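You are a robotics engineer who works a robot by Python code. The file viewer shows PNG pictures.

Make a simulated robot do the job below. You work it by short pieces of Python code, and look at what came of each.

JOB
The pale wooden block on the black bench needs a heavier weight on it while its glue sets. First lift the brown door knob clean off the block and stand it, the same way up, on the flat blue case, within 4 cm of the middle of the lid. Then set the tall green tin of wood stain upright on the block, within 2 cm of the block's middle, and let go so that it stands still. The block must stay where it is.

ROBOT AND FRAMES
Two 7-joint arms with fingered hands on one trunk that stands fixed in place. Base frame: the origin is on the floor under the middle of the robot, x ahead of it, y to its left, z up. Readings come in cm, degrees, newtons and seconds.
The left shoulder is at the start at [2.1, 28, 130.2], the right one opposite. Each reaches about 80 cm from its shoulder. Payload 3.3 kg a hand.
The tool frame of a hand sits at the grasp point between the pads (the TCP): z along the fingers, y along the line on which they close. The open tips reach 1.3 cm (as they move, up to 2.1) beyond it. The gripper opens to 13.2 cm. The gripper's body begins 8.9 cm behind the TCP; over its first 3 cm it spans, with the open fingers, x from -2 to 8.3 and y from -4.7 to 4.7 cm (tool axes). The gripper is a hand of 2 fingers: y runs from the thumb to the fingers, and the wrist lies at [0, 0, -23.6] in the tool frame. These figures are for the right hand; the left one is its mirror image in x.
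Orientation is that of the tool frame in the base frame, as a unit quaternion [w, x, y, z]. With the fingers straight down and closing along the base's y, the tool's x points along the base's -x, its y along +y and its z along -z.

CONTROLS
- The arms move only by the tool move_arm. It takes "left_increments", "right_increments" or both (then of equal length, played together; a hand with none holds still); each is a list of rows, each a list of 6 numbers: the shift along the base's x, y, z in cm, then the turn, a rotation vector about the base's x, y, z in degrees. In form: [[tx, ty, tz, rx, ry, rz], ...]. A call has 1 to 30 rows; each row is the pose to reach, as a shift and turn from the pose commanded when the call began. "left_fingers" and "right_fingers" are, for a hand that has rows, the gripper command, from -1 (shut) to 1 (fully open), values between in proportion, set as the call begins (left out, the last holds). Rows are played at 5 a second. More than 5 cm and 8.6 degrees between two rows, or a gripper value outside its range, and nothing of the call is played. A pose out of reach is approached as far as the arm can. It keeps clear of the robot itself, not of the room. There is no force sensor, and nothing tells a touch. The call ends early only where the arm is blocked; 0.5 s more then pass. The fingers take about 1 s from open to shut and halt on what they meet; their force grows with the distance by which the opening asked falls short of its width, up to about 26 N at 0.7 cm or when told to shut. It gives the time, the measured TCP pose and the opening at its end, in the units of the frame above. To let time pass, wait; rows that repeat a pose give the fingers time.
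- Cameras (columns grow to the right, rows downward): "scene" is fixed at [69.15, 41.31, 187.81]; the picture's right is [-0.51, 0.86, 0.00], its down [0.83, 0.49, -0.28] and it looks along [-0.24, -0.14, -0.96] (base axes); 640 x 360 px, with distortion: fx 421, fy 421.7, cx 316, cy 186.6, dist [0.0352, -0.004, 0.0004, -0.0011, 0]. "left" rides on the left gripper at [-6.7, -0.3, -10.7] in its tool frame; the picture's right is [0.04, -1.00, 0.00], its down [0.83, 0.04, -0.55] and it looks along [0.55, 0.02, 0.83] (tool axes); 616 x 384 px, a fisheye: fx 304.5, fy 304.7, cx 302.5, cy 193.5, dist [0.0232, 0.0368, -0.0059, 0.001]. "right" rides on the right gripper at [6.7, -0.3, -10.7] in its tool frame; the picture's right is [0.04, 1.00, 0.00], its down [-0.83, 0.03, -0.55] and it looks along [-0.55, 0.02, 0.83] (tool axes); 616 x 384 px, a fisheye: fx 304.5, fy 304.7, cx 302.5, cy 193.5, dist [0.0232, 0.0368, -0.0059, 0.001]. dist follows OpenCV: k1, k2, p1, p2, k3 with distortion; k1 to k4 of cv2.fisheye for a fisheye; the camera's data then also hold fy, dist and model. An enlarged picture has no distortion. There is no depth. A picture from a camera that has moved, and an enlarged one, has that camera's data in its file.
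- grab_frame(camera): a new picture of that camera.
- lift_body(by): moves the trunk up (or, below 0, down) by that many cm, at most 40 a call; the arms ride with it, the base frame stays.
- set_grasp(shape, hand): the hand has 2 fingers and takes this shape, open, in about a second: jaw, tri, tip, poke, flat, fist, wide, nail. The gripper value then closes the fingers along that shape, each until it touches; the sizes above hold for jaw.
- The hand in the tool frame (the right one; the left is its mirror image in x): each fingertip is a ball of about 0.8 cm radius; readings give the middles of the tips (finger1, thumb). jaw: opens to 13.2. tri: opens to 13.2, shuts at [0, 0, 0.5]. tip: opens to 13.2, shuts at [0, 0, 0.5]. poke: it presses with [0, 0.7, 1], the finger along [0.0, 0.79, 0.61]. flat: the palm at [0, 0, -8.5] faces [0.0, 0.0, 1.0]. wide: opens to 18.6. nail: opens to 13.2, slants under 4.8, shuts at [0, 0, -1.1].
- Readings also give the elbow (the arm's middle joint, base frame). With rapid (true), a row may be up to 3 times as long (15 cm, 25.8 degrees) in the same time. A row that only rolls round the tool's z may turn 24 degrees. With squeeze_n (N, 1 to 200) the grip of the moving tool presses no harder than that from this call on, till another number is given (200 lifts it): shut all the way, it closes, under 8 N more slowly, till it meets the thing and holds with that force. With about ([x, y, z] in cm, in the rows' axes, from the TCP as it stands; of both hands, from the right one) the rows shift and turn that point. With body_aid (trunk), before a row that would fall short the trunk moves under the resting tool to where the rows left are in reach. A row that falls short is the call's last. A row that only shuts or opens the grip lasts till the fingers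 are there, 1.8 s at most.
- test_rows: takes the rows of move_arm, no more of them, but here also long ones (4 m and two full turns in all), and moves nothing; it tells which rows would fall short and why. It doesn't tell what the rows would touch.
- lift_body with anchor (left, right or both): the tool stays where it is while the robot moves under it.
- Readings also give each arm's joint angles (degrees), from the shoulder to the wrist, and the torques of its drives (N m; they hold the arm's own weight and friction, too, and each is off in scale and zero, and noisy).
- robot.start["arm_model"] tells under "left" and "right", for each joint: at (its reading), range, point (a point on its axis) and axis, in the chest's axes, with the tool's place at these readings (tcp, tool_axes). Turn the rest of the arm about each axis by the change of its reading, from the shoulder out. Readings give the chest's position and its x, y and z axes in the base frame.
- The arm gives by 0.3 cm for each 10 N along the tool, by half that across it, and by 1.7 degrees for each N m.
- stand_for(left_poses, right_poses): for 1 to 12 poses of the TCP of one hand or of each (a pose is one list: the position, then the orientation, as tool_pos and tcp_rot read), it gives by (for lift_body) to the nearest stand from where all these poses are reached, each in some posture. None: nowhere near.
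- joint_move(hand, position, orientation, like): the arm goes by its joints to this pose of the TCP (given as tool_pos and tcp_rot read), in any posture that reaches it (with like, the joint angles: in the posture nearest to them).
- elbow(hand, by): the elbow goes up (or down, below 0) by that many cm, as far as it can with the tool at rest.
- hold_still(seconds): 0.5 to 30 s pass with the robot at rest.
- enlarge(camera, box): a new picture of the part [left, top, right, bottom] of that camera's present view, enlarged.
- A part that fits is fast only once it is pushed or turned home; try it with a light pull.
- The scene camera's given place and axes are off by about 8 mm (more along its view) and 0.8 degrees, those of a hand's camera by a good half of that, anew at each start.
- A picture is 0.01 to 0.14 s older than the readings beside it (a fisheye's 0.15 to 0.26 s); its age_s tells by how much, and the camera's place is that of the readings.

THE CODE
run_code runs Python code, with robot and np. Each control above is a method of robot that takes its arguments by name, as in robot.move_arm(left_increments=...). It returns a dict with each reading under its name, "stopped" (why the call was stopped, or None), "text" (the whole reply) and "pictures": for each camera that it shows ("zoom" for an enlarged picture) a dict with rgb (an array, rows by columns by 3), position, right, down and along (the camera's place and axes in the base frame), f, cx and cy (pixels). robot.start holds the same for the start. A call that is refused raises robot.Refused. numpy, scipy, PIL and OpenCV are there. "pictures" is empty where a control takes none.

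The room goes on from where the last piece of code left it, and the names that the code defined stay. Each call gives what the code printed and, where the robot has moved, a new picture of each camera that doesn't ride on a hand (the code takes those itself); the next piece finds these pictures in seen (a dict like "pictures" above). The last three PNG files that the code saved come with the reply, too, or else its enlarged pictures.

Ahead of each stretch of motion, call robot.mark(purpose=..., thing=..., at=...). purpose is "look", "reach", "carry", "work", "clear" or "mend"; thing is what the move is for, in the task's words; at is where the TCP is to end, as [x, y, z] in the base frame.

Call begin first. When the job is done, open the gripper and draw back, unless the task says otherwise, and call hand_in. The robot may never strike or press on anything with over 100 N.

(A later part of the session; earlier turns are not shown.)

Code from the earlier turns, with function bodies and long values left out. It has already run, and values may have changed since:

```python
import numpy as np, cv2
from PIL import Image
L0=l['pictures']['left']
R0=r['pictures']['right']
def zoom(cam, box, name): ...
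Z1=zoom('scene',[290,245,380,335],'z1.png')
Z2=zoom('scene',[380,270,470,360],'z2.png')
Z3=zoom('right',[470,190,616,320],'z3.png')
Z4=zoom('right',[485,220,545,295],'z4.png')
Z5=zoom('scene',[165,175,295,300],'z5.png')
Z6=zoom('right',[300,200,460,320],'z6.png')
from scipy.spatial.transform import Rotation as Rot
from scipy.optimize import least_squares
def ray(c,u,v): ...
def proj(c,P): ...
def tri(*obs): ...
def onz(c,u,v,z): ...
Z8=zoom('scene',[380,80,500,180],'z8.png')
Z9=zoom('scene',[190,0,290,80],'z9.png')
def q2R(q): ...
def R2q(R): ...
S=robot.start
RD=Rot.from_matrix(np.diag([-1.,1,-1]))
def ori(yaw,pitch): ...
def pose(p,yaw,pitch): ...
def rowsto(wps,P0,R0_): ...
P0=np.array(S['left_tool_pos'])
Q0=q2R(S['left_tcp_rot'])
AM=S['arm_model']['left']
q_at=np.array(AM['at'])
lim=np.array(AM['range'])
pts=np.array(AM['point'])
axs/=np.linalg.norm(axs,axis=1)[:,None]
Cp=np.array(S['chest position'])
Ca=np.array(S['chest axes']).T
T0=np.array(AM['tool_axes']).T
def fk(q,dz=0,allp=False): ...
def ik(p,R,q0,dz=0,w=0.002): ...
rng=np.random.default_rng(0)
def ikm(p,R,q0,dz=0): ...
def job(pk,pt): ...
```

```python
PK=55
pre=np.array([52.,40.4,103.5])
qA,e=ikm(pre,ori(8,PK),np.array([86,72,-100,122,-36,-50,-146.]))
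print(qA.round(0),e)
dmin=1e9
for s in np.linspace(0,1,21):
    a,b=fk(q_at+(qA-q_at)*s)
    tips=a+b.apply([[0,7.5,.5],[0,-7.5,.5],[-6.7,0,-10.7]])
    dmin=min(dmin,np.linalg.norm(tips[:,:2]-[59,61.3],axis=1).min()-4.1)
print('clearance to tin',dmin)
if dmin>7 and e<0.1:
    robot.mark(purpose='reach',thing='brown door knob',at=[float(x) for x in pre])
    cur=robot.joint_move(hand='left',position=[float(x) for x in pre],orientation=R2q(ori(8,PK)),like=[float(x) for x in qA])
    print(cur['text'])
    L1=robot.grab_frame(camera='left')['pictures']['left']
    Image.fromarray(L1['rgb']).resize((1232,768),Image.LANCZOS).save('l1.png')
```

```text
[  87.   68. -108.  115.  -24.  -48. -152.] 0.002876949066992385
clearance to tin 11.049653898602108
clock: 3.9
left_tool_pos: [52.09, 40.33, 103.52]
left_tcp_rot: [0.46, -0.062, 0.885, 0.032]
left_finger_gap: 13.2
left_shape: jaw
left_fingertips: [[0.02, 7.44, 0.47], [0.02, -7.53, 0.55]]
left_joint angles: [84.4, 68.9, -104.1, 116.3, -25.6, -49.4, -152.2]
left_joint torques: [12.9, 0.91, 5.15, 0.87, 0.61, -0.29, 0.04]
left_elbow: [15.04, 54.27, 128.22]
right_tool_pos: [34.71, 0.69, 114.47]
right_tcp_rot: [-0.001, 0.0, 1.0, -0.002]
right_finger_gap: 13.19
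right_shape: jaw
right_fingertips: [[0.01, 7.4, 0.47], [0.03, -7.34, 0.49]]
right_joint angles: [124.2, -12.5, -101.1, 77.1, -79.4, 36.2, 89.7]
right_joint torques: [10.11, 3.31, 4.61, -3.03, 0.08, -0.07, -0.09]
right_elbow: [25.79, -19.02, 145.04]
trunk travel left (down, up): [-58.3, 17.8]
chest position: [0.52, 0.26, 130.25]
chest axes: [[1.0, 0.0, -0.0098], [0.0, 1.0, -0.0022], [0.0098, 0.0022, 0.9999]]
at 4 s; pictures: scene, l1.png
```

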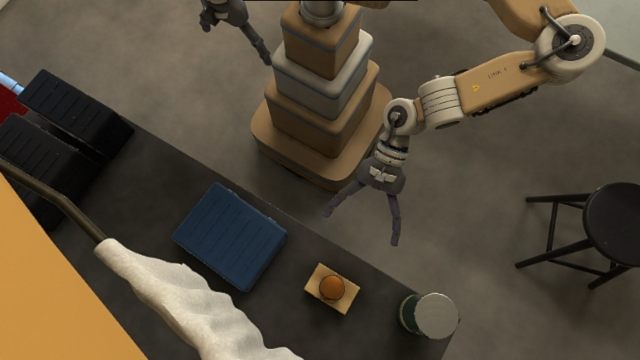

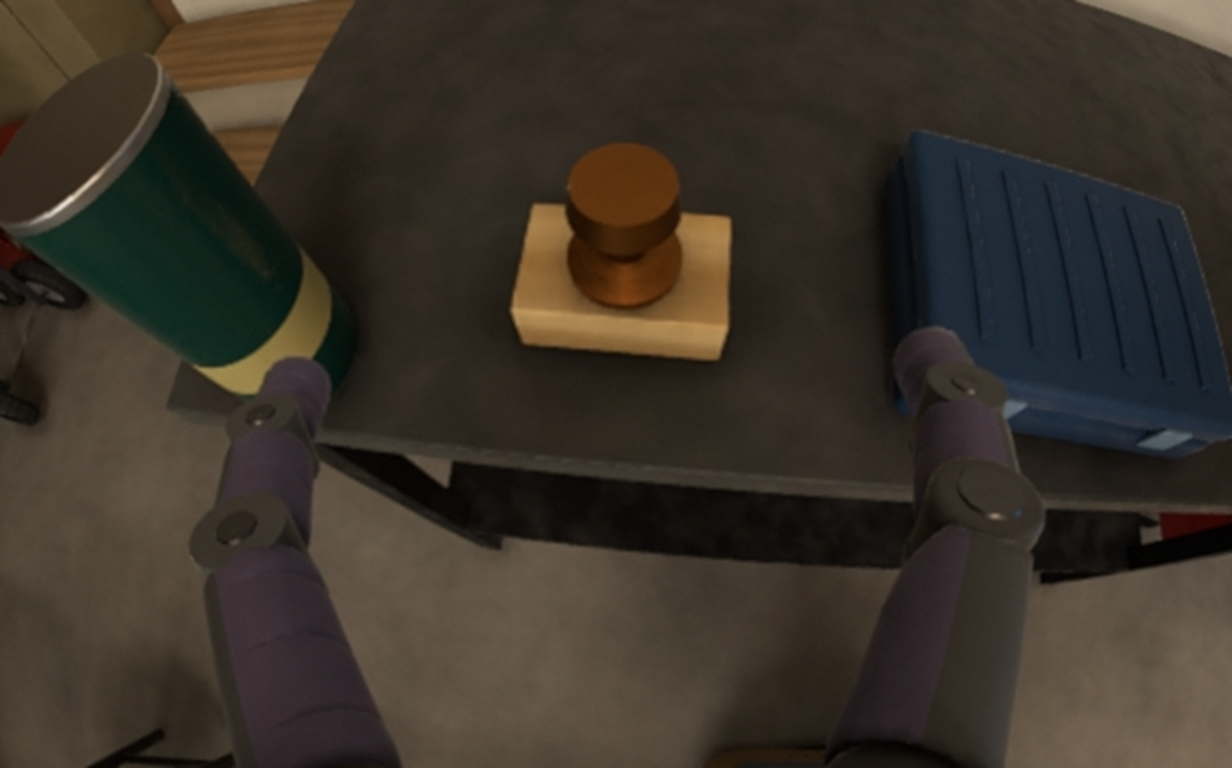

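```python
A1=zoom('left',[245,60,380,195],'a1.png')
A2=zoom('left',[435,55,616,240],'a2.png')
A3=zoom('left',[0,15,200,215],'a3.png')
```

```text
a1.png (616, 616, 3) {'position': array([ 47.16,  39.34, 115.14]), 'right': array([ 0.117 , -0.9925, -0.0353]), 'down': array([-0.9257, -0.0963, -0.3656]), 'along': array([ 0.3595,  0.0755, -0.9301]), 'f': 1282.6, 'cx': 260.9, 'cy': 609.5, 'age_s': 0.221}
a2.png (616, 616, 3) {'position': array([ 47.16,  39.34, 115.14]), 'right': array([ 0.117 , -0.9925, -0.0353]), 'down': array([-0.9257, -0.0963, -0.3656]), 'along': array([ 0.3595,  0.0755, -0.9301]), 'f': 533.6, 'cx': -248.3, 'cy': 439.2, 'age_s': 0.221}
a3.png (616, 616, 3) {'position': array([ 47.16,  39.34, 115.14]), 'right': array([ 0.117 , -0.9925, -0.0353]), 'down': array([-0.9257, -0.0963, -0.3656]), 'along': array([ 0.3595,  0.0755, -0.9301]), 'f': 490.2, 'cx': 787.1, 'cy': 515.7, 'age_s': 0.221}
at 4 s; pictures: a1.png, a2.png, a3.png
```

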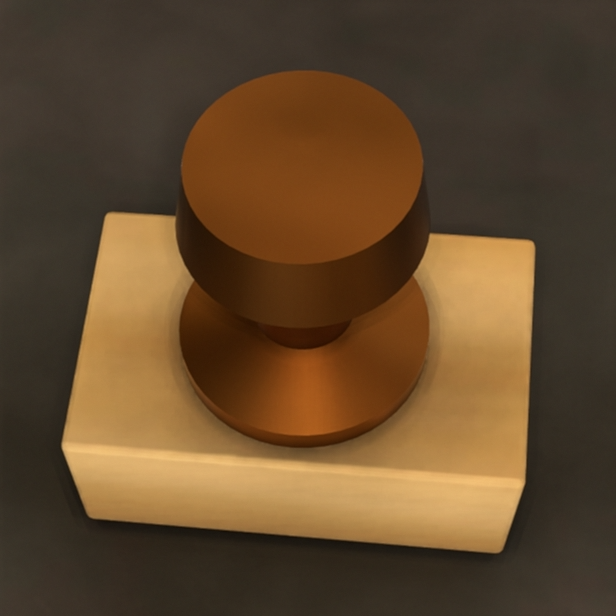

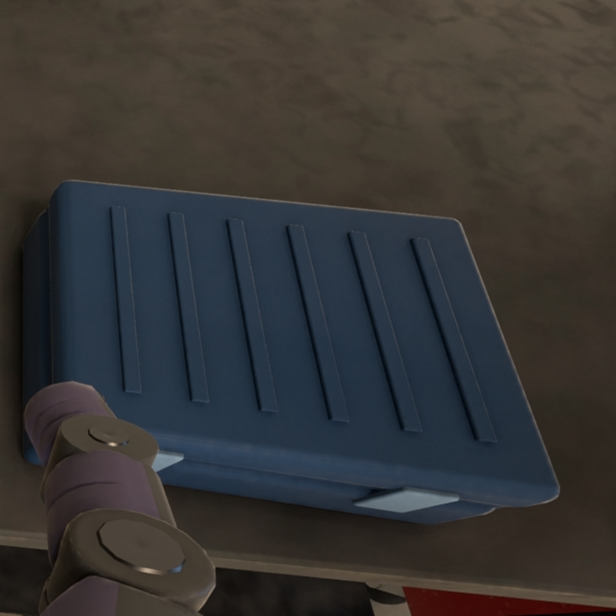

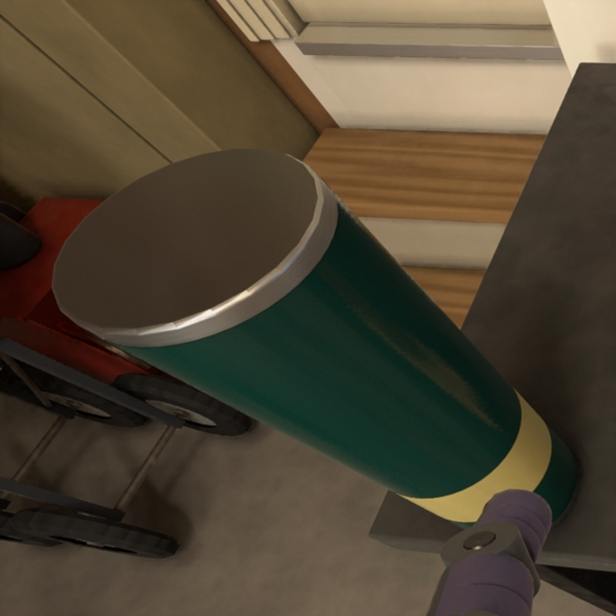

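```python
A4=zoom('scene',[310,185,415,255],'a4.png')
A5=zoom('left',[100,160,200,260],'a5.png')
A6=zoom('left',[425,145,525,245],'a6.png')
cur1=cur
Pl=np.array(cur['left_tool_pos']);Rl=q2R(cur['left_tcp_rot'])
tips1=Pl+Rl.apply(cur['left_fingertips'])
print(tips1,proj(A4,tips1),proj(A5,tips1[0]),proj(A6,tips1[1]))
```

```text
a4.png (358, 640, 3) {'position': array([ 69.15,  41.31, 187.81]), 'right': array([-0.5116,  0.8592,  0.    ]), 'down': array([ 0.8255,  0.4915, -0.2774]), 'along': array([-0.2384, -0.1419, -0.9607]), 'f': 2163.0, 'cx': 81.3, 'cy': 8.0, 'age_s': 0.049}
a5.png (616, 616, 3) {'position': array([ 47.16,  39.34, 115.14]), 'right': array([ 0.117 , -0.9925, -0.0353]), 'down': array([-0.9257, -0.0963, -0.3656]), 'along': array([ 0.3595,  0.0755, -0.9301]), 'f': 1430.3, 'cx': 1114.9, 'cy': 215.8, 'age_s': 0.221}
a6.png (616, 616, 3) {'position': array([ 47.16,  39.34, 115.14]), 'right': array([ 0.117 , -0.9925, -0.0353]), 'down': array([-0.9257, -0.0963, -0.3656]), 'along': array([ 0.3595,  0.0755, -0.9301]), 'f': 1353.1, 'cx': -572.7, 'cy': 299.7, 'age_s': 0.221}
[[ 51.42372919  47.74938143 103.23058264]
 [ 53.5727321   32.9342713  103.19060277]] [[454.7642904  314.77883421]
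 [100.69523718 171.05350575]] [[312.84796598 172.31492192]] [[214.9200461  200.25680552]]
at 4 s; pictures: a4.png, a5.png, a6.png
```

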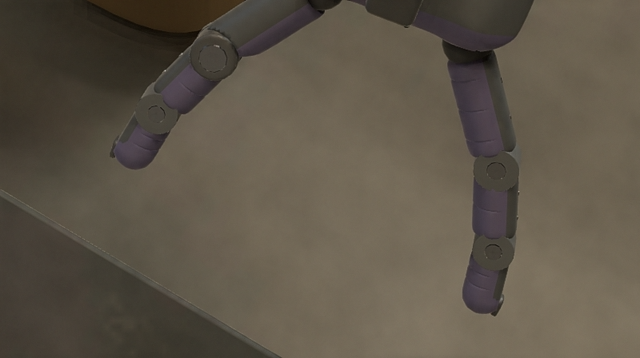

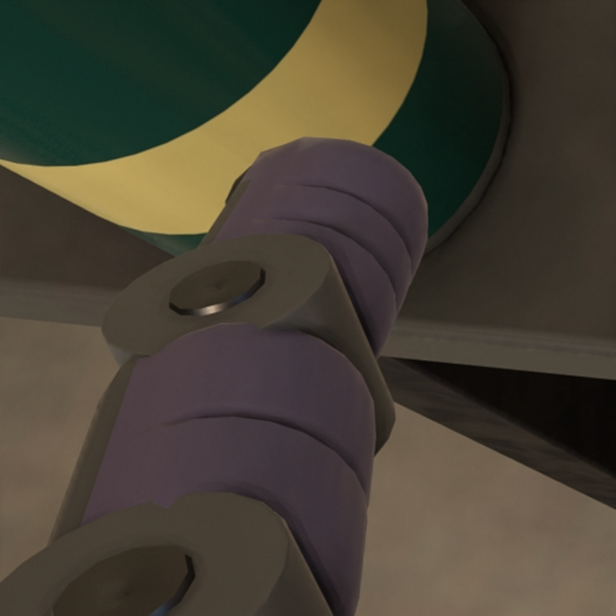

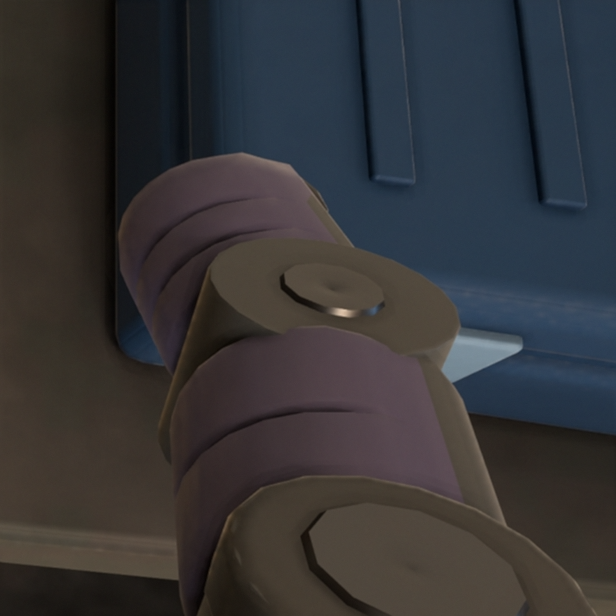

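```python
def corr(c,d):
    # d: shift (3) and rotation vector (3, deg) in the camera's own axes
    B=np.stack([c['right'],c['down'],c['along']],1)
    U,_,Vt=np.linalg.svd(B);B=U@Vt
    B2=B@Rot.from_rotvec(np.radians(d[3:])).as_matrix()
    o=dict(c);o['position']=c['position']+B@d[:3];o['right'],o['down'],o['along']=B2.T
    return o
names=dict(bx=63.5,by=42.1,byaw=0,bL=10.8,bW=6.8,bz=89,tz=85,kx=63.5,ky=42.1,kz=95,kr=2.35,kz2=93,kr2=2.65,kr3=2.7,kz3=89.4,
           cx=65.6,cy=15.1,cyaw=-4,cp=3.08,cl=11.8,cz=91.5,nx=59,ny=61.3,nz=105,nr=4.05,nrb=4.05,nr0=4.1)
keys=list(names)
PT=[]  # (camkind, cam, uv, func, sigma_px)
def blk(sx,sy,top): 
    return lambda v: np.r_[np.array([v['bx'],v['by']])+Rot.from_euler('z',v['byaw'],degrees=True).apply([sx*v['bW']/2,sy*v['bL']/2,0])[:2], v['bz'] if top else v['tz']]
def rib(i,s):
    return lambda v: np.r_[np.array([v['cx'],v['cy']])+Rot.from_euler('z',v['cyaw'],degrees=True).apply([s*v['cl']/2,(i-2.5)*v['cp'],0])[:2], v['cz']]
for uv,k in zip([(257,71),(420,171),(359,277),(196,175)],[(-1,-1,1),(-1,1,1),(1,1,1),(1,-1,1)]): PT.append(('s',Z1,uv,blk(*k),1.5))
for uv,k in zip([(525,479),(62,444),(105,211),(535,239),(502,554),(87,518)],[(-1,-1,1),(-1,1,1),(1,1,1),(1,-1,1),(-1,-1,0),(-1,1,0)]): PT.append(('l',A1,uv,blk(*k),2.5))
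PT+= [('r',Z4,(405,183),blk(-1,1,1),3),('r',Z4,(311,94),blk(-1,1,0),3)]
a=[(287,57),(316,77),(346,98),(376,120),(407,143),(438,165),(196,176),(225,198),(255,220),(285,243),(317,266),(349,289)]
b=[(134,236),(202,241),(267,247),(333,252),(398,258),(463,263),(97,406),(156,409),(214,413),(272,417),(330,422),(387,427)]
c=[(133,391),(200,400),(268,409),(340,419),(412,429),(486,440)][::-1]+[(118,207),(176,212),(236,219),(296,225),(358,232),(420,238)][::-1]
for j in range(12):
    f=rib(j%6,-1 if j<6 else 1)
    PT+=[('s',Z5,a[j],f,2),('r',Z6,b[j],f,2),('l',A2,c[j],f,2)]
def const(p): return lambda v: np.array(p)
tl=np.array(S['left_tool_pos'])+q2R(S['left_tcp_rot']).apply(S['left_fingertips'])
tr=np.array(S['right_tool_pos'])+q2R(S['right_tcp_rot']).apply(S['right_fingertips'])
PT+=[('s',Z8,(405,295),const(tl[0]),4),('s',Z8,(150,157),const(tl[1]),4),('s',Z9,(445,275),const(tr[0]),4),('s',Z9,(170,126),const(tr[1]),4),
     ('s',A4,(482,295),const(tips1[0]),4),('s',A4,(133,150),const(tips1[1]),4),
     ('l',A5,(330,222),const(tips1[0]),12),('l',A6,(218,237),const(tips1[1]),12),
     ('r',R0,(455,188),const(tr[0]),2.5),('r',R0,(153,178),const(tr[1]),2.5)]
CI=[('l',A1,[(181,165),(423,165),(303,70),(303,264)],('kx','ky','kz','kr')),
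    ('s',Z1,[(266,168),(355,168),(311,123),(311,214)],('kx','ky','kz','kr')),
    ('r',Z4,[(216,460),(415,412),(275,497),(350,379)],('kx','ky','kz','kr')),
    ('l',A1,[(175,228),(431,228),(303,328)],('kx','ky','kz2','kr2')),
    ('l',A1,[(179,325),(430,328),(303,436)],('kx','ky','kz3','kr3')),
    ('l',A1,[(303,447)],('kx','ky','bz','kr3')),
    ('s',Z2,[(280,182),(453,185),(364,94),(368,272)],('nx','ny','nz','nr')),
    ('l',A3,[(240,150),(150,175),(80,225),(55,275)],('nx','ny','nz','nr')),
    ('l',A5,[(511,100),(490,187),(440,245)],('nx','ny','tz','nr0')),
    ('r',Z3,[(272,205),(300,173),(345,152)],('nx','ny','tz','nr0')),]
SI=[('l',A3,[(345,207),(517,392),(135,354),(400,494)]),('r',Z3,[(412,182),(474,213),(314,247),(535,421)])]
def resid(x,verbose=False):
    D={'s':x[0:6],'l':x[6:12],'r':x[12:18]};v=dict(zip(keys,x[18:]))
    r=[x[0:3]/np.array([.5,.5,.9]),x[3:6]/.5,x[6:9]/.3,x[9:12]/.3,x[12:15]/.3,x[15:18]/.3]
    cache={}
    def C(k,c):
        if id(c) not in cache: cache[id(c)]=corr(c,D[k])
        return cache[id(c)]
    for k,c,uv,f,s in PT:
        e=(proj(C(k,c),f(v))[0]-uv)/s;r.append(e)
        if verbose and np.abs(e).max()>1.5: print('pt',k,uv,e.round(1))
    for k,c,uvs,(kx,ky,kz,kr) in CI:
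        for uv in uvs:
            o,d=ray(C(k,c),*uv);p=o+d*(v[kz]-o[2])/d[2]
            e=(np.hypot(p[0]-v[kx],p[1]-v[ky])-v[kr])/.1;r.append([e])
            if verbose and abs(e)>1.5: print('ci',k,uv,round(e,1))
    for k,c,uvs in SI:
        for uv in uvs:
            o,d=ray(C(k,c),*uv);n=np.array([-d[1],d[0]])/np.hypot(d[0],d[1])
            e=(abs(n@(np.array([v['nx'],v['ny']])-o[:2]))-v['nrb'])/.1;r.append([e])
            if verbose and abs(e)>1.5: print('si',k,uv,round(e,1))
    return np.concatenate(r)
x0=np.r_[np.zeros(18),[names[k] for k in keys]]
def solve(x0):
    s=least_squares(resid,x0,loss='soft_l1',f_scale=2)
    resid(s.x,True)
    sd=np.sqrt(np.diag(np.linalg.pinv(s.jac.T@s.jac)))
    print('cost',s.cost,len(s.fun));print(s.x[:18].reshape(3,6).round(2))
    print({k:(round(float(a),2),round(float(b),2)) for k,a,b in zip(keys,s.x[18:],sd[18:])})
    return s.x
X=solve(x0);V=dict(zip(keys,X[18:]))
```

```text
pt r (405, 183) [1.7 0.8]
ci r (300, 173) -3.1
si r (412, 182) -3.3
cost 31.16232163256947 175
[[ 0.03 -0.1  -0.67 -0.52 -0.85 -0.13]
 [-0.09 -0.4  -0.05 -0.07 -0.21  0.31]
 [ 0.07  0.12 -0.5   0.44 -0.35  0.04]]
{'bx': (64.93, 0.11), 'by': (41.48, 0.09), 'byaw': (0.13, 0.26), 'bL': (10.9, 0.07), 'bW': (6.84, 0.06), 'bz': (88.57, 0.19), 'tz': (84.69, 0.22), 'kx': (64.93, 0.11), 'ky': (41.48, 0.09), 'kz': (94.76, 0.16), 'kr': (2.39, 0.03), 'kz2': (93.11, 0.23), 'kr2': (2.7, 0.07), 'kr3': (3.0, 0.06), 'kz3': (89.16, 0.26), 'cx': (66.88, 0.11), 'cy': (14.66, 0.09), 'cyaw': (-3.77, 0.2), 'cp': (3.14, 0.01), 'cl': (12.04, 0.06), 'cz': (90.67, 0.15), 'nx': (59.62, 0.11), 'ny': (60.93, 0.14), 'nz': (104.62, 0.15), 'nr': (4.05, 0.05), 'nrb': (4.08, 0.05), 'nr0': (4.09, 0.12)}
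at 4 s; pictures: none, as the robot has not moved
```

```python
from scipy.interpolate import PchipInterpolator
cmdP=pre.copy();cmdR=ori(8,PK)
def plan(wps,step=3.0,rstep=6.0,P=None,R=None,corner=3.0,minrows=3):
    """rows through waypoints (p,R) with rounded corners and eased speed"""
    P=cmdP if P is None else P;R=cmdR if R is None else R
    W=np.array([np.zeros(6)]+[np.r_[np.array(p,float)-P,(r*R.inv()).as_rotvec(degrees=True)] for p,r in wps])
    sc_=np.array([1,1,1]+[step/rstep]*3)
    ln=lambda a:max(np.linalg.norm(a[:3]),np.linalg.norm(a[3:])*step/rstep)
    dense=[W[0]]
    for i in range(1,len(W)-1):
        la,lb=ln(W[i]-W[i-1]),ln(W[i+1]-W[i])
        A=W[i]+(W[i-1]-W[i])*min(corner/la,.5);B=W[i]+(W[i+1]-W[i])*min(corner/lb,.5)
        for t in np.linspace(0,1,12): dense.append((1-t)**2*A+2*t*(1-t)*W[i]+t*t*B)
    dense.append(W[-1]);dense=np.array(dense)
    s=np.r_[0,np.cumsum([ln(d)+1e-9 for d in np.diff(dense,axis=0)])]
    n=max(minrows,int(np.ceil(s[-1]/step))+3)
    w=np.minimum(1,np.minimum((np.arange(n)+.8)/2.5,(n-np.arange(n)-.3)/3.5))
    u=np.cumsum(w)/w.sum()*s[-1]
    return [[round(float(np.interp(t,s,dense[:,j])),3) for j in range(6)] for t in u]
def brief(r):
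    print('stopped',r['stopped'],'| t',r['clock'],'| pos',r['left_tool_pos'],'rot',r['left_tcp_rot'],'gap',r['left_finger_gap'],'tips',r['left_fingertips'])
    print('  q',r['left_joint angles'],'tau',r['left_joint torques'],'elbow',r['left_elbow'],'chest',r['chest position'])
def go(wps,fingers=None,test=True,kw={},**k):
    global cmdP,cmdR,cur
    rows=plan(wps,**k)
    if test:
        t=robot.test_rows(left_increments=rows)['text']
        if 'would fall short' in t: print('NOT MOVED:',t);return None
    a=dict(left_increments=rows);a.update(kw)
    if fingers is not None: a['left_fingers']=fingers
    cur=robot.move_arm(**a);print(len(rows),'rows');brief(cur)
    if cur['stopped']: print(cur['text'])
    cmdP=np.array(wps[-1][0],float);cmdR=wps[-1][1]
    return cur
def snap(name):
    c=robot.grab_frame(camera='left')['pictures']['left']
    Image.fromarray(c['rgb']).resize((1232,768),Image.LANCZOS).save(name);return c
Rk=ori(6,PK);zt=Rk.apply([0,0,1])
Gk=np.array([V['kx'],V['ky'],93.65])-0.7*zt
print(Gk)
w=[(Gk,Rk),(Gk+[0,0,6],Rk),((66.3,14.7,102),ori(-10,PK)),((66.3,14.7,96),ori(-10,PK)),((56,18,104),ori(-10,PK)),((48,55,106),ori(25,65)),((59,60.6,101),ori(25,65)),((59,60.6,108),ori(25,65)),((64.5,41.4,108),ori(10,65)),((64.5,41.4,105),ori(10,65))]
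t=robot.test_rows(left_increments=[[float(x) for x in r] for r in rowsto(w,cmdP,cmdR)])['text'];print(t)
print(np.array(plan([(Gk,Rk)])))
```

```text
[64.36360254 41.42477553 94.05150351]
every row is in reach
left fingertips at the last pose, as now bent (base frame): [[63.7, 48.8, 104.8], [66.2, 34.1, 104.8]]
[[ 0.609  0.05  -0.465  0.    -0.    -0.099]
 [ 1.979  0.164 -1.512  0.    -0.    -0.32 ]
 [ 3.882  0.322 -2.967  0.    -0.    -0.628]
 [ 5.785  0.479 -4.421  0.    -0.    -0.936]
 [ 7.688  0.637 -5.875  0.    -0.    -1.244]
 [ 9.591  0.795 -7.329  0.    -0.    -1.551]
 [11.059  0.917 -8.451  0.    -0.    -1.789]
 [11.983  0.993 -9.158  0.    -0.    -1.938]
 [12.364  1.025 -9.448  0.    -0.    -2.   ]]
at 4 s; pictures: scene
```

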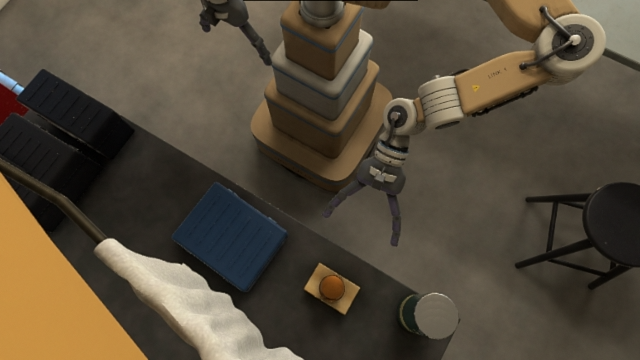

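```python
robot.mark(purpose='reach',thing='brown door knob',at=[float(x) for x in Gk])
go([(Gk,Rk)],fingers=0.2)
L2=snap('l2.png')
B1=zoom('left',[200,90,420,310],'b1.png')
B2=zoom('scene',[290,235,380,325],'b2.png')
print(np.array(cur['left_tool_pos'])+q2R(cur['left_tcp_rot']).apply(cur['left_fingertips']))
```

```text
9 rows
stopped None | t 6.1 | pos [64.36, 41.33, 94.11] rot [0.459, -0.045, 0.887, 0.024] gap 7.86 tips [[0.06, 4.67, 0.53], [-0.01, -4.85, 0.51]]
  q [74.8, 44.8, -109.5, 69.4, -7.3, -26.1, -160.2] tau [17.43, 1.81, 4.64, -0.58, 0.77, -0.27, 0.04] elbow [23.7, 46.81, 123.17] chest [0.65, 0.22, 130.02]
b1.png (616, 616, 3) {'position': array([ 59.59,  40.6 , 105.66]), 'right': array([ 0.0761, -0.9965, -0.0342]), 'down': array([-0.9312, -0.0587, -0.3598]), 'along': array([ 0.3566,  0.0593, -0.9324]), 'f': 780.3, 'cx': 285.0, 'cy': 288.1, 'age_s': 0.212}
b2.png (358, 640, 3) {'position': array([ 69.15,  41.31, 187.81]), 'right': array([-0.5116,  0.8592,  0.    ]), 'down': array([ 0.8255,  0.4915, -0.2774]), 'along': array([-0.2384, -0.1419, -0.9607]), 'f': 1689.3, 'cx': 243.7, 'cy': -193.9, 'age_s': 0.039}
[[64.28024637 46.01669751 93.76084986]
 [65.27390454 36.54858604 93.81749521]]
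at 6 s; pictures: scene, l2.png, b1.png, b2.png
```

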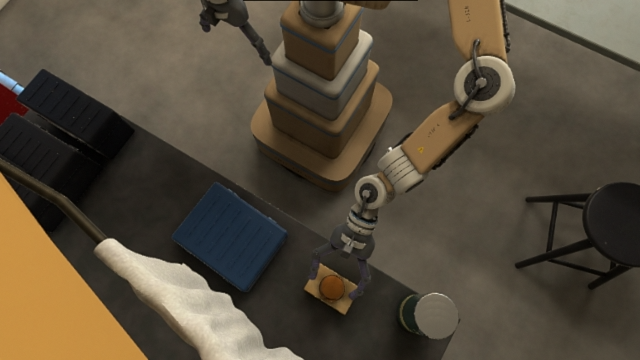

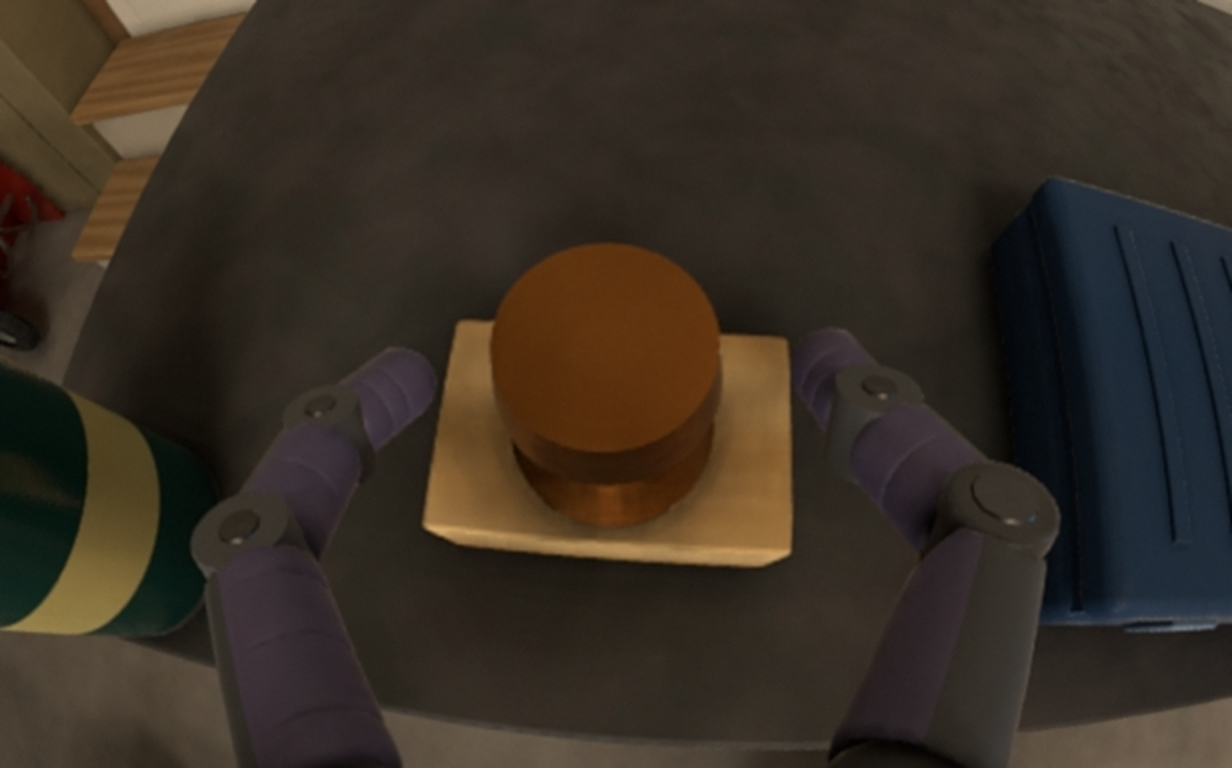

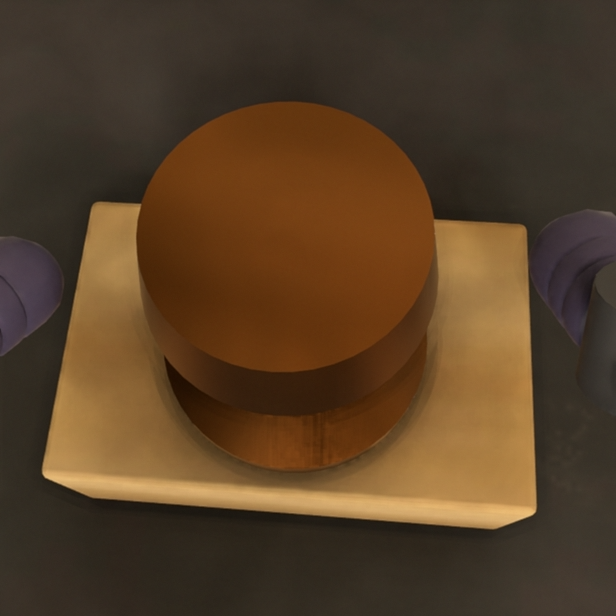

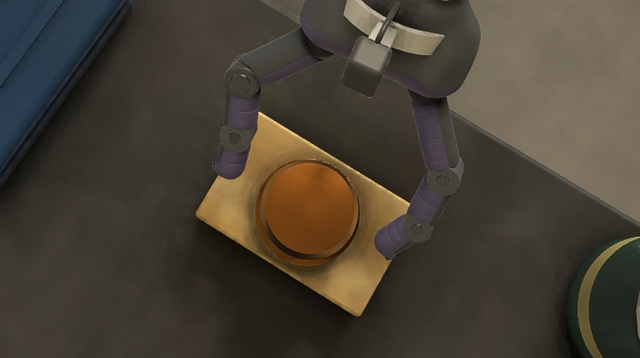

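```python
tips2=np.array(cur['left_tool_pos'])+q2R(cur['left_tcp_rot']).apply(cur['left_fingertips'])
for uv,k in zip([(537,514),(42,473),(92,202),(526,224),(496,529),(93,497)],[(-1,-1,1),(-1,1,1),(1,1,1),(1,-1,1),(-1,-1,0),(-1,1,0)]): PT.append(('l',B1,uv,blk(*k),2.5))
CI+=[('l',B1,[(137,236),(435,236),(287,101),(287,372)],('kx','ky','kz','kr')),('l',B1,[(292,415),(438,275)],('kx','ky','kz2','kr2'))]
PT+=[('s',B2,(391,243),const(tips2[0]),2.5),('s',B2,(228,163),const(tips2[1]),2.5),('l',L2,(202,189.5),const(tips2[0]),2),('l',L2,(412,181),const(tips2[1]),2)]
X=solve(X);V=dict(zip(keys,X[18:]))
print(tips2.mean(0))
print(proj(corr(B2,X[:6]),tips2),proj(corr(B2,X[:6]),[V['kx'],V['ky'],93.7]))
```

```text
pt l (105, 211) [ 1.6 -0.1]
pt l (42, 473) [-0.7  1.9]
pt l (93, 497) [-1.6  0.2]
ci r (300, 173) -3.2
si l (135, 354) 1.8
si l (400, 494) 1.9
si r (412, 182) -4.0
cost 48.801567592692656 201
[[ 0.07 -0.5  -0.96 -0.8  -0.89 -0.01]
 [-0.   -0.25 -0.09  0.15 -0.35  0.25]
 [ 0.03  0.11 -0.55  0.45 -0.5  -0.05]]
{'bx': (65.14, 0.06), 'by': (41.5, 0.05), 'byaw': (-0.07, 0.21), 'bL': (10.97, 0.06), 'bW': (6.91, 0.05), 'bz': (88.24, 0.14), 'tz': (84.27, 0.16), 'kx': (65.12, 0.07), 'ky': (41.51, 0.06), 'kz': (94.52, 0.13), 'kr': (2.41, 0.03), 'kz2': (92.82, 0.2), 'kr2': (2.71, 0.05), 'kr3': (3.04, 0.06), 'kz3': (88.84, 0.23), 'cx': (66.98, 0.08), 'cy': (14.54, 0.07), 'cyaw': (-3.79, 0.19), 'cp': (3.15, 0.01), 'cl': (12.12, 0.05), 'cz': (90.54, 0.13), 'nx': (59.69, 0.09), 'ny': (61.1, 0.11), 'nz': (104.59, 0.13), 'nr': (4.08, 0.06), 'nrb': (4.11, 0.05), 'nr0': (4.02, 0.11)}
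[64.77707545 41.28264178 93.78917253]
[[388.45217781 239.47968071]
 [230.28750213 164.12893325]] [[309.25381082 209.27149827]]
at 6 s; pictures: none, as the robot has not moved
```

```python
Gk2=Gk+[0.33,0.22,-0.3]
robot.mark(purpose='reach',thing='brown door knob',at=[float(x) for x in Gk2])
cur=robot.move_arm(left_increments=[[0.33,0.22,-0.3,0,0,0]]);cmdP=Gk2.copy();brief(cur)
cur=robot.move_arm(left_increments=[[0,0,0,0,0,0]],left_fingers=-1,squeeze_n=18);brief(cur)
grip_k=cur
B3=zoom('left',[200,90,420,310],'b3.png')
B4=zoom('scene',[290,235,380,325],'b4.png')
```

```text
stopped None | t 6.7 | pos [64.65, 41.59, 93.83] rot [0.458, -0.046, 0.887, 0.024] gap 7.86 tips [[0.06, 4.67, 0.53], [-0.01, -4.85, 0.51]]
  q [74.3, 44.0, -109.5, 67.5, -6.9, -25.1, -160.3] tau [17.81, 2.68, 4.05, -0.86, 0.88, -0.2, 0.0] elbow [24.01, 46.3, 122.67] chest [0.65, 0.23, 130.02]
stopped None | t 8.4 | pos [64.67, 41.62, 93.81] rot [0.459, -0.045, 0.887, 0.024] gap 4.72 tips [[0.03, 3.1, 0.52], [-0.02, -3.23, 0.43]]
  q [74.3, 43.9, -109.5, 67.3, -6.9, -25.0, -160.3] tau [17.65, 2.05, 4.11, -1.22, 0.78, -0.32, 0.02] elbow [24.01, 46.3, 122.67] chest [0.65, 0.22, 130.02]
b3.png (616, 616, 3) {'position': array([ 59.84,  40.8 , 105.35]), 'right': array([ 0.0777, -0.9964, -0.0336]), 'down': array([-0.9309, -0.0605, -0.3604]), 'along': array([ 0.3571,  0.0593, -0.9321]), 'f': 780.3, 'cx': 285.0, 'cy': 288.1, 'age_s': 0.206}
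b4.png (358, 640, 3) {'position': array([ 69.15,  41.31, 187.81]), 'right': array([-0.5116,  0.8592,  0.    ]), 'down': array([ 0.8255,  0.4915, -0.2774]), 'along': array([-0.2384, -0.1419, -0.9607]), 'f': 1689.3, 'cx': 243.7, 'cy': -193.9, 'age_s': 0.033}
at 8 s; pictures: scene, b3.png, b4.png
```

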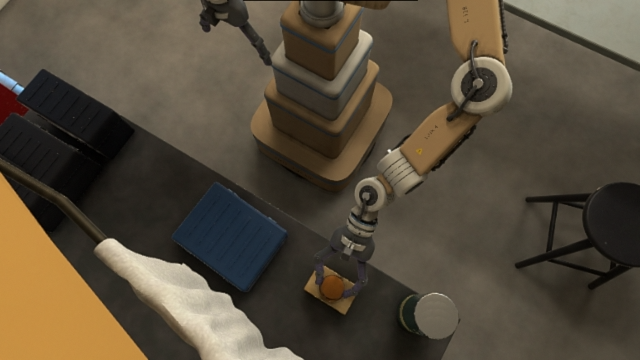

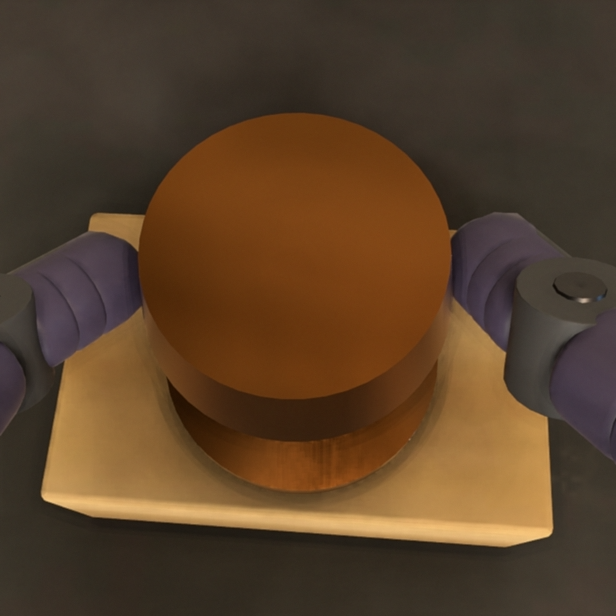

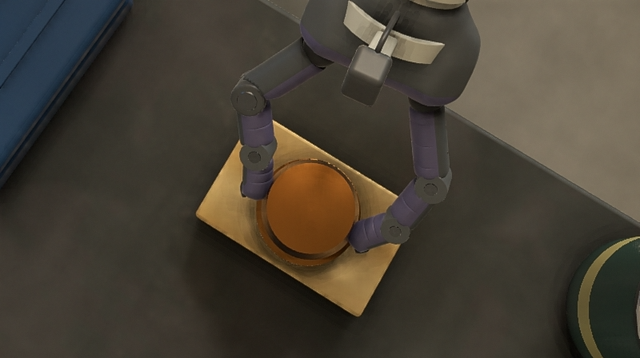

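```python
Rc=ori(-8,PK)
kn_t=Rk.inv().apply(np.array([V['kx'],V['ky'],V['bz']])-Gk2)   # knob's base in the tool frame
Gc=np.array([V['cx'],V['cy'],V['cz']])-Rc.apply(kn_t)
print(Gc)
robot.mark(purpose='carry',thing='brown door knob',at=[float(x) for x in Gc])
go([(Gk2+[0,0,7.5],Rk),(Gc+[0,0,5.5],Rc),(Gc+[0,0,1.5],Rc)],step=3.0,corner=4)
L3=snap('l3.png')
C1=zoom('left',[130,20,480,370],'c1.png')
C2=zoom('scene',[165,175,380,325],'c2.png')
```

```text
[66.59774085 14.77846399 96.04760047]
15 rows
stopped None | t 11.9 | pos [66.64, 14.69, 97.53] rot [0.461, 0.064, 0.885, -0.032] gap 0.0 tips [[0.02, 0.42, 0.46], [0.09, -0.59, 0.4]]
  q [79.8, 16.6, -107.6, 66.1, -19.9, -34.7, -153.5] tau [20.58, 0.12, 4.55, 0.02, 0.76, -0.32, 0.04] elbow [30.34, 33.89, 124.14] chest [0.64, 0.21, 129.93]
c1.png (616, 616, 3) {'position': array([ 61.82,  15.03, 109.26]), 'right': array([-0.1666, -0.9854, -0.0358]), 'down': array([-0.9156,  0.1681, -0.3652]), 'along': array([ 0.3658, -0.0281, -0.9302]), 'f': 429.8, 'cx': 302.4, 'cy': 304.5, 'age_s': 0.229}
c2.png (358, 640, 3) {'position': array([ 69.15,  41.31, 187.81]), 'right': array([-0.5116,  0.8592,  0.    ]), 'down': array([ 0.8255,  0.4915, -0.2774]), 'along': array([-0.2384, -0.1419, -0.9607]), 'f': 1012.1, 'cx': 423.5, 'cy': 27.7, 'age_s': 0.023}
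at 12 s; pictures: scene, l3.png, c1.png, c2.png
```

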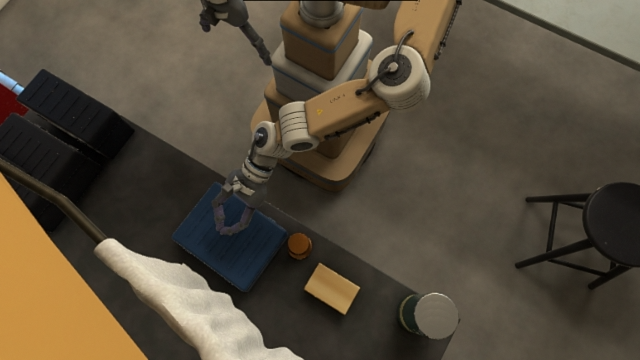

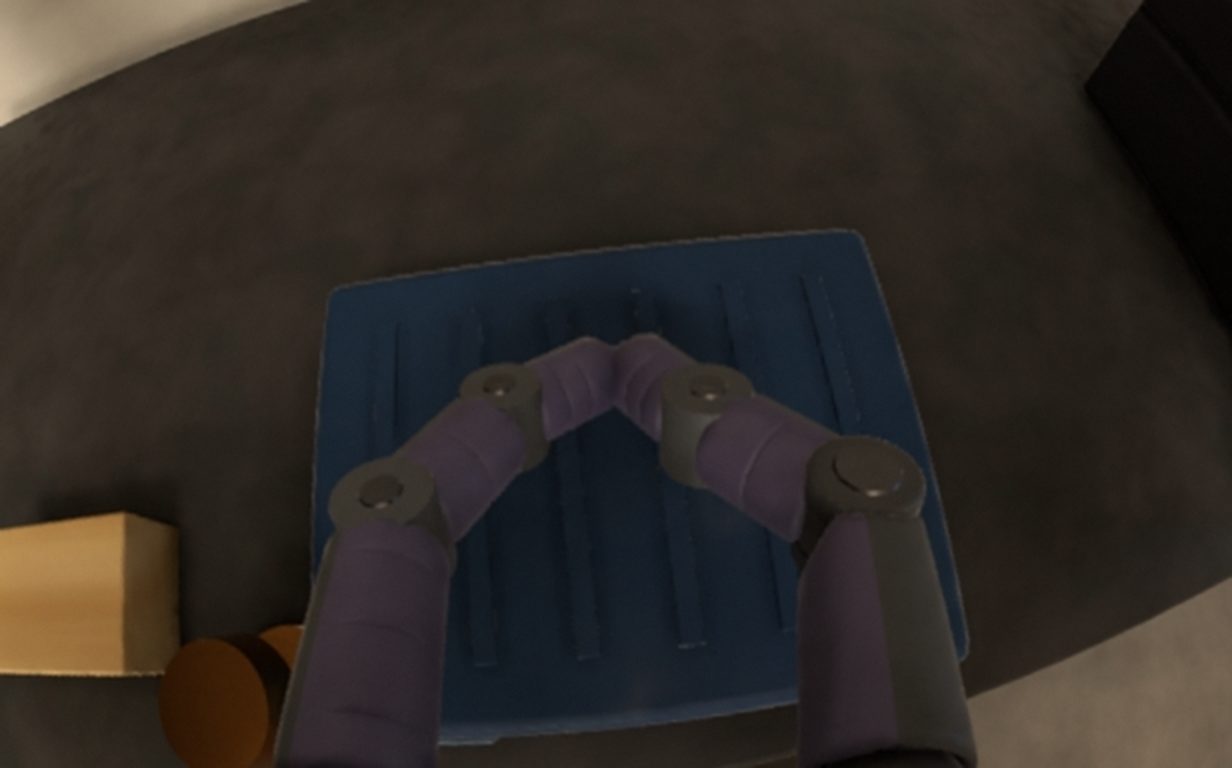

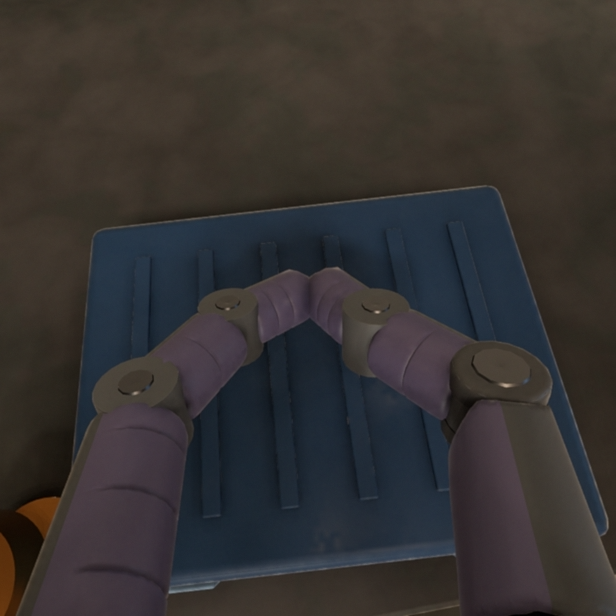

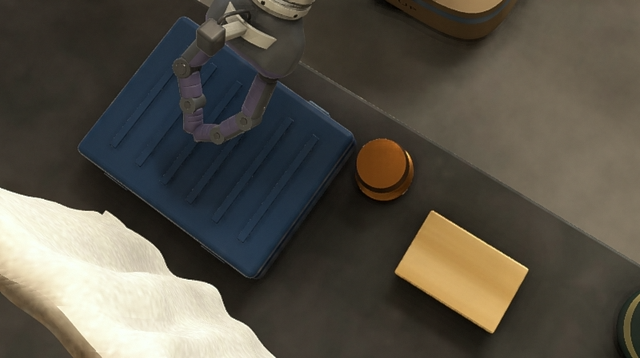

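```python
D1=zoom('scene',[270,220,370,320],'d1.png')
D2=zoom('right',[410,190,540,300],'d2.png')
D3=zoom('left',[0,230,200,384],'d3.png')
```

```text
d1.png (358, 640, 3) {'position': array([ 69.15,  41.31, 187.81]), 'right': array([-0.5116,  0.8592,  0.    ]), 'down': array([ 0.8255,  0.4915, -0.2774]), 'along': array([-0.2384, -0.1419, -0.9607]), 'f': 1519.4, 'cx': 305.4, 'cy': -120.5, 'age_s': 0.023}
d2.png (616, 616, 3) {'position': array([ 27.86,   0.31, 125.25]), 'right': array([-0.0415,  0.9992, -0.0032]), 'down': array([0.8337, 0.0364, 0.551 ]), 'along': array([ 0.5506,  0.0201, -0.8345]), 'f': 981.4, 'cx': -360.6, 'cy': 95.8, 'age_s': 0.162}
d3.png (616, 616, 3) {'position': array([ 61.82,  15.03, 109.26]), 'right': array([-0.1666, -0.9854, -0.0358]), 'down': array([-0.9156,  0.1681, -0.3652]), 'along': array([ 0.3658, -0.0281, -0.9302]), 'f': 477.6, 'cx': 783.1, 'cy': 31.6, 'age_s': 0.229}
at 12 s; pictures: d1.png, d2.png, d3.png
```

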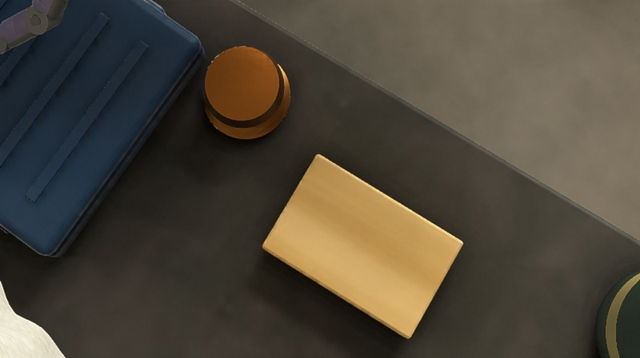

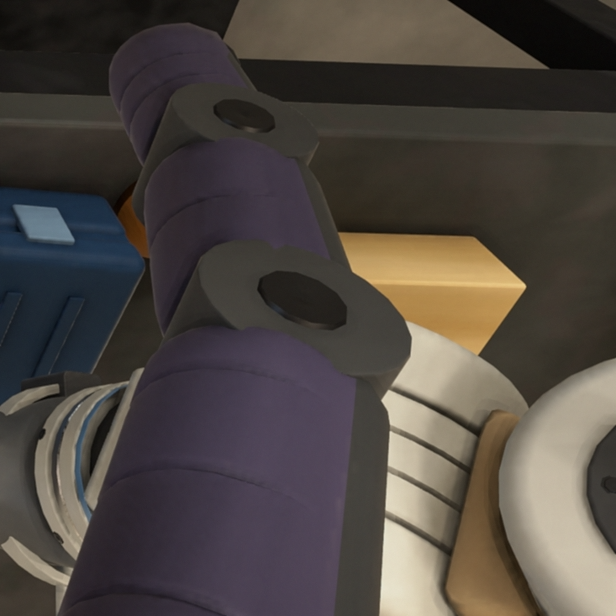

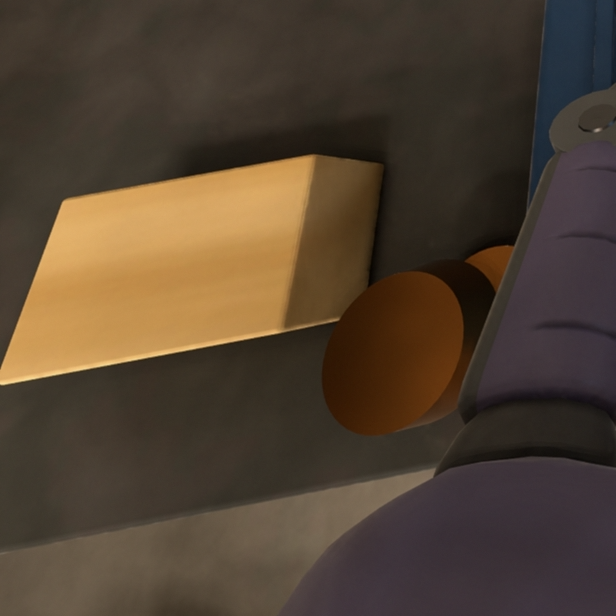

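```python
cs=lambda c:corr(c,X[:6]); cl=lambda c:corr(c,X[6:12]); cr=lambda c:corr(c,X[12:18])
for p in [(318,153),(464,242),(409,339),(262,246)]: print('block now',onz(cs(D1),*p,V['bz']))
for p in [(257,71),(420,171),(359,277),(196,175)]: print('block was',onz(cs(Z1),*p,V['bz']))
zt_=V['tz']+V['kz']-V['bz']
def circ(c,uvs,z):
    P=np.array([onz(c,*p,z)[:2] for p in uvs])
    s=least_squares(lambda x:np.linalg.norm(P-x[:2],axis=1)-x[2],np.r_[P.mean(0),2]);return s.x.round(2),np.abs(s.fun).max().round(2)
print('knob top scene',circ(cs(D1),[(204,83),(280,83),(242,46),(242,122)],zt_))
print('knob top left',circ(cl(D3),[(323,370),(463,328),(412,271),(372,435)],zt_))
print('knob base scene',circ(cs(D1),[(291,93),(247,140),(214,125),(279,124)],V['tz']+.55))
for p in [(204,47),(57,256)]: print('case side',onz(cs(D1),*p,89.5))
for p in [(279,19),(486,166),(362,335),(152,179)]: print('case was',onz(cs(Z5),*p,90))
for p in [(184,15),(356,137),(254,280),(78,149)]: print('case now',onz(cs(C2),*p,90))
print('bench edge',onz(cs(D1),240,3,V['tz']),onz(cs(D1),630,240,V['tz']))
# profile overlays
prof=[(3.04,0),(3.04,.55),(1.25,1.6),(1.25,3.3),(2.71,4.55),(2.41,6.28)]
def overlay(c,ctr,prof,name,s=1):
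    im=np.ascontiguousarray(cv2.resize(c['rgb'],None,fx=s,fy=s,interpolation=cv2.INTER_CUBIC))
    im=np.clip(255*(im/255.)**.6,0,255).astype(np.uint8)
    t=np.linspace(0,2*np.pi,50)
    for r,z in prof:
        P=np.stack([ctr[0]+r*np.cos(t),ctr[1]+r*np.sin(t),ctr[2]+z+0*t],1)
        for u in (proj(c,P)+.5)*s-.5: cv2.circle(im,(int(round(u[0])),int(round(u[1]))),1,(0,255,255),-1)
    Image.fromarray(im).save(name)
overlay(cr(Z4),(V['kx'],V['ky'],V['bz']),prof,'o1.png',2)
overlay(cl(A1),(V['kx'],V['ky'],V['bz']),prof,'o2.png',2)
```

```text
block now [61.57 36.05 88.24]
block now [61.59 47.01 88.24]
block now [68.59 46.97 88.24]
block now [68.5  35.99 88.24]
block was [61.61 36.03 88.24]
block was [61.67 47.05 88.24]
block was [68.57 46.96 88.24]
block was [68.54 36.05 88.24]
knob top scene (array([60.47, 29.67,  2.46]), np.float64(0.0))
knob top left (array([60.35, 29.85,  2.41]), np.float64(0.01))
knob base scene (array([60.44, 29.66,  3.03]), np.float64(0.04))
case side [59.6  26.13 89.5 ]
case side [75.76 25.19 89.5 ]
case was [57.92  4.39 90.  ]
case was [59.55 26.21 90.  ]
case was [76.05 24.91 90.  ]
case was [74.58  3.17 90.  ]
case now [57.84  4.36 90.  ]
case now [59.45 26.09 90.  ]
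case now [76.04 25.02 90.  ]
case now [74.54  3.17 90.  ]
bench edge [55.19 25.85 84.27] [55.48 56.67 84.27]
at 12 s; pictures: o1.png, o2.png
```

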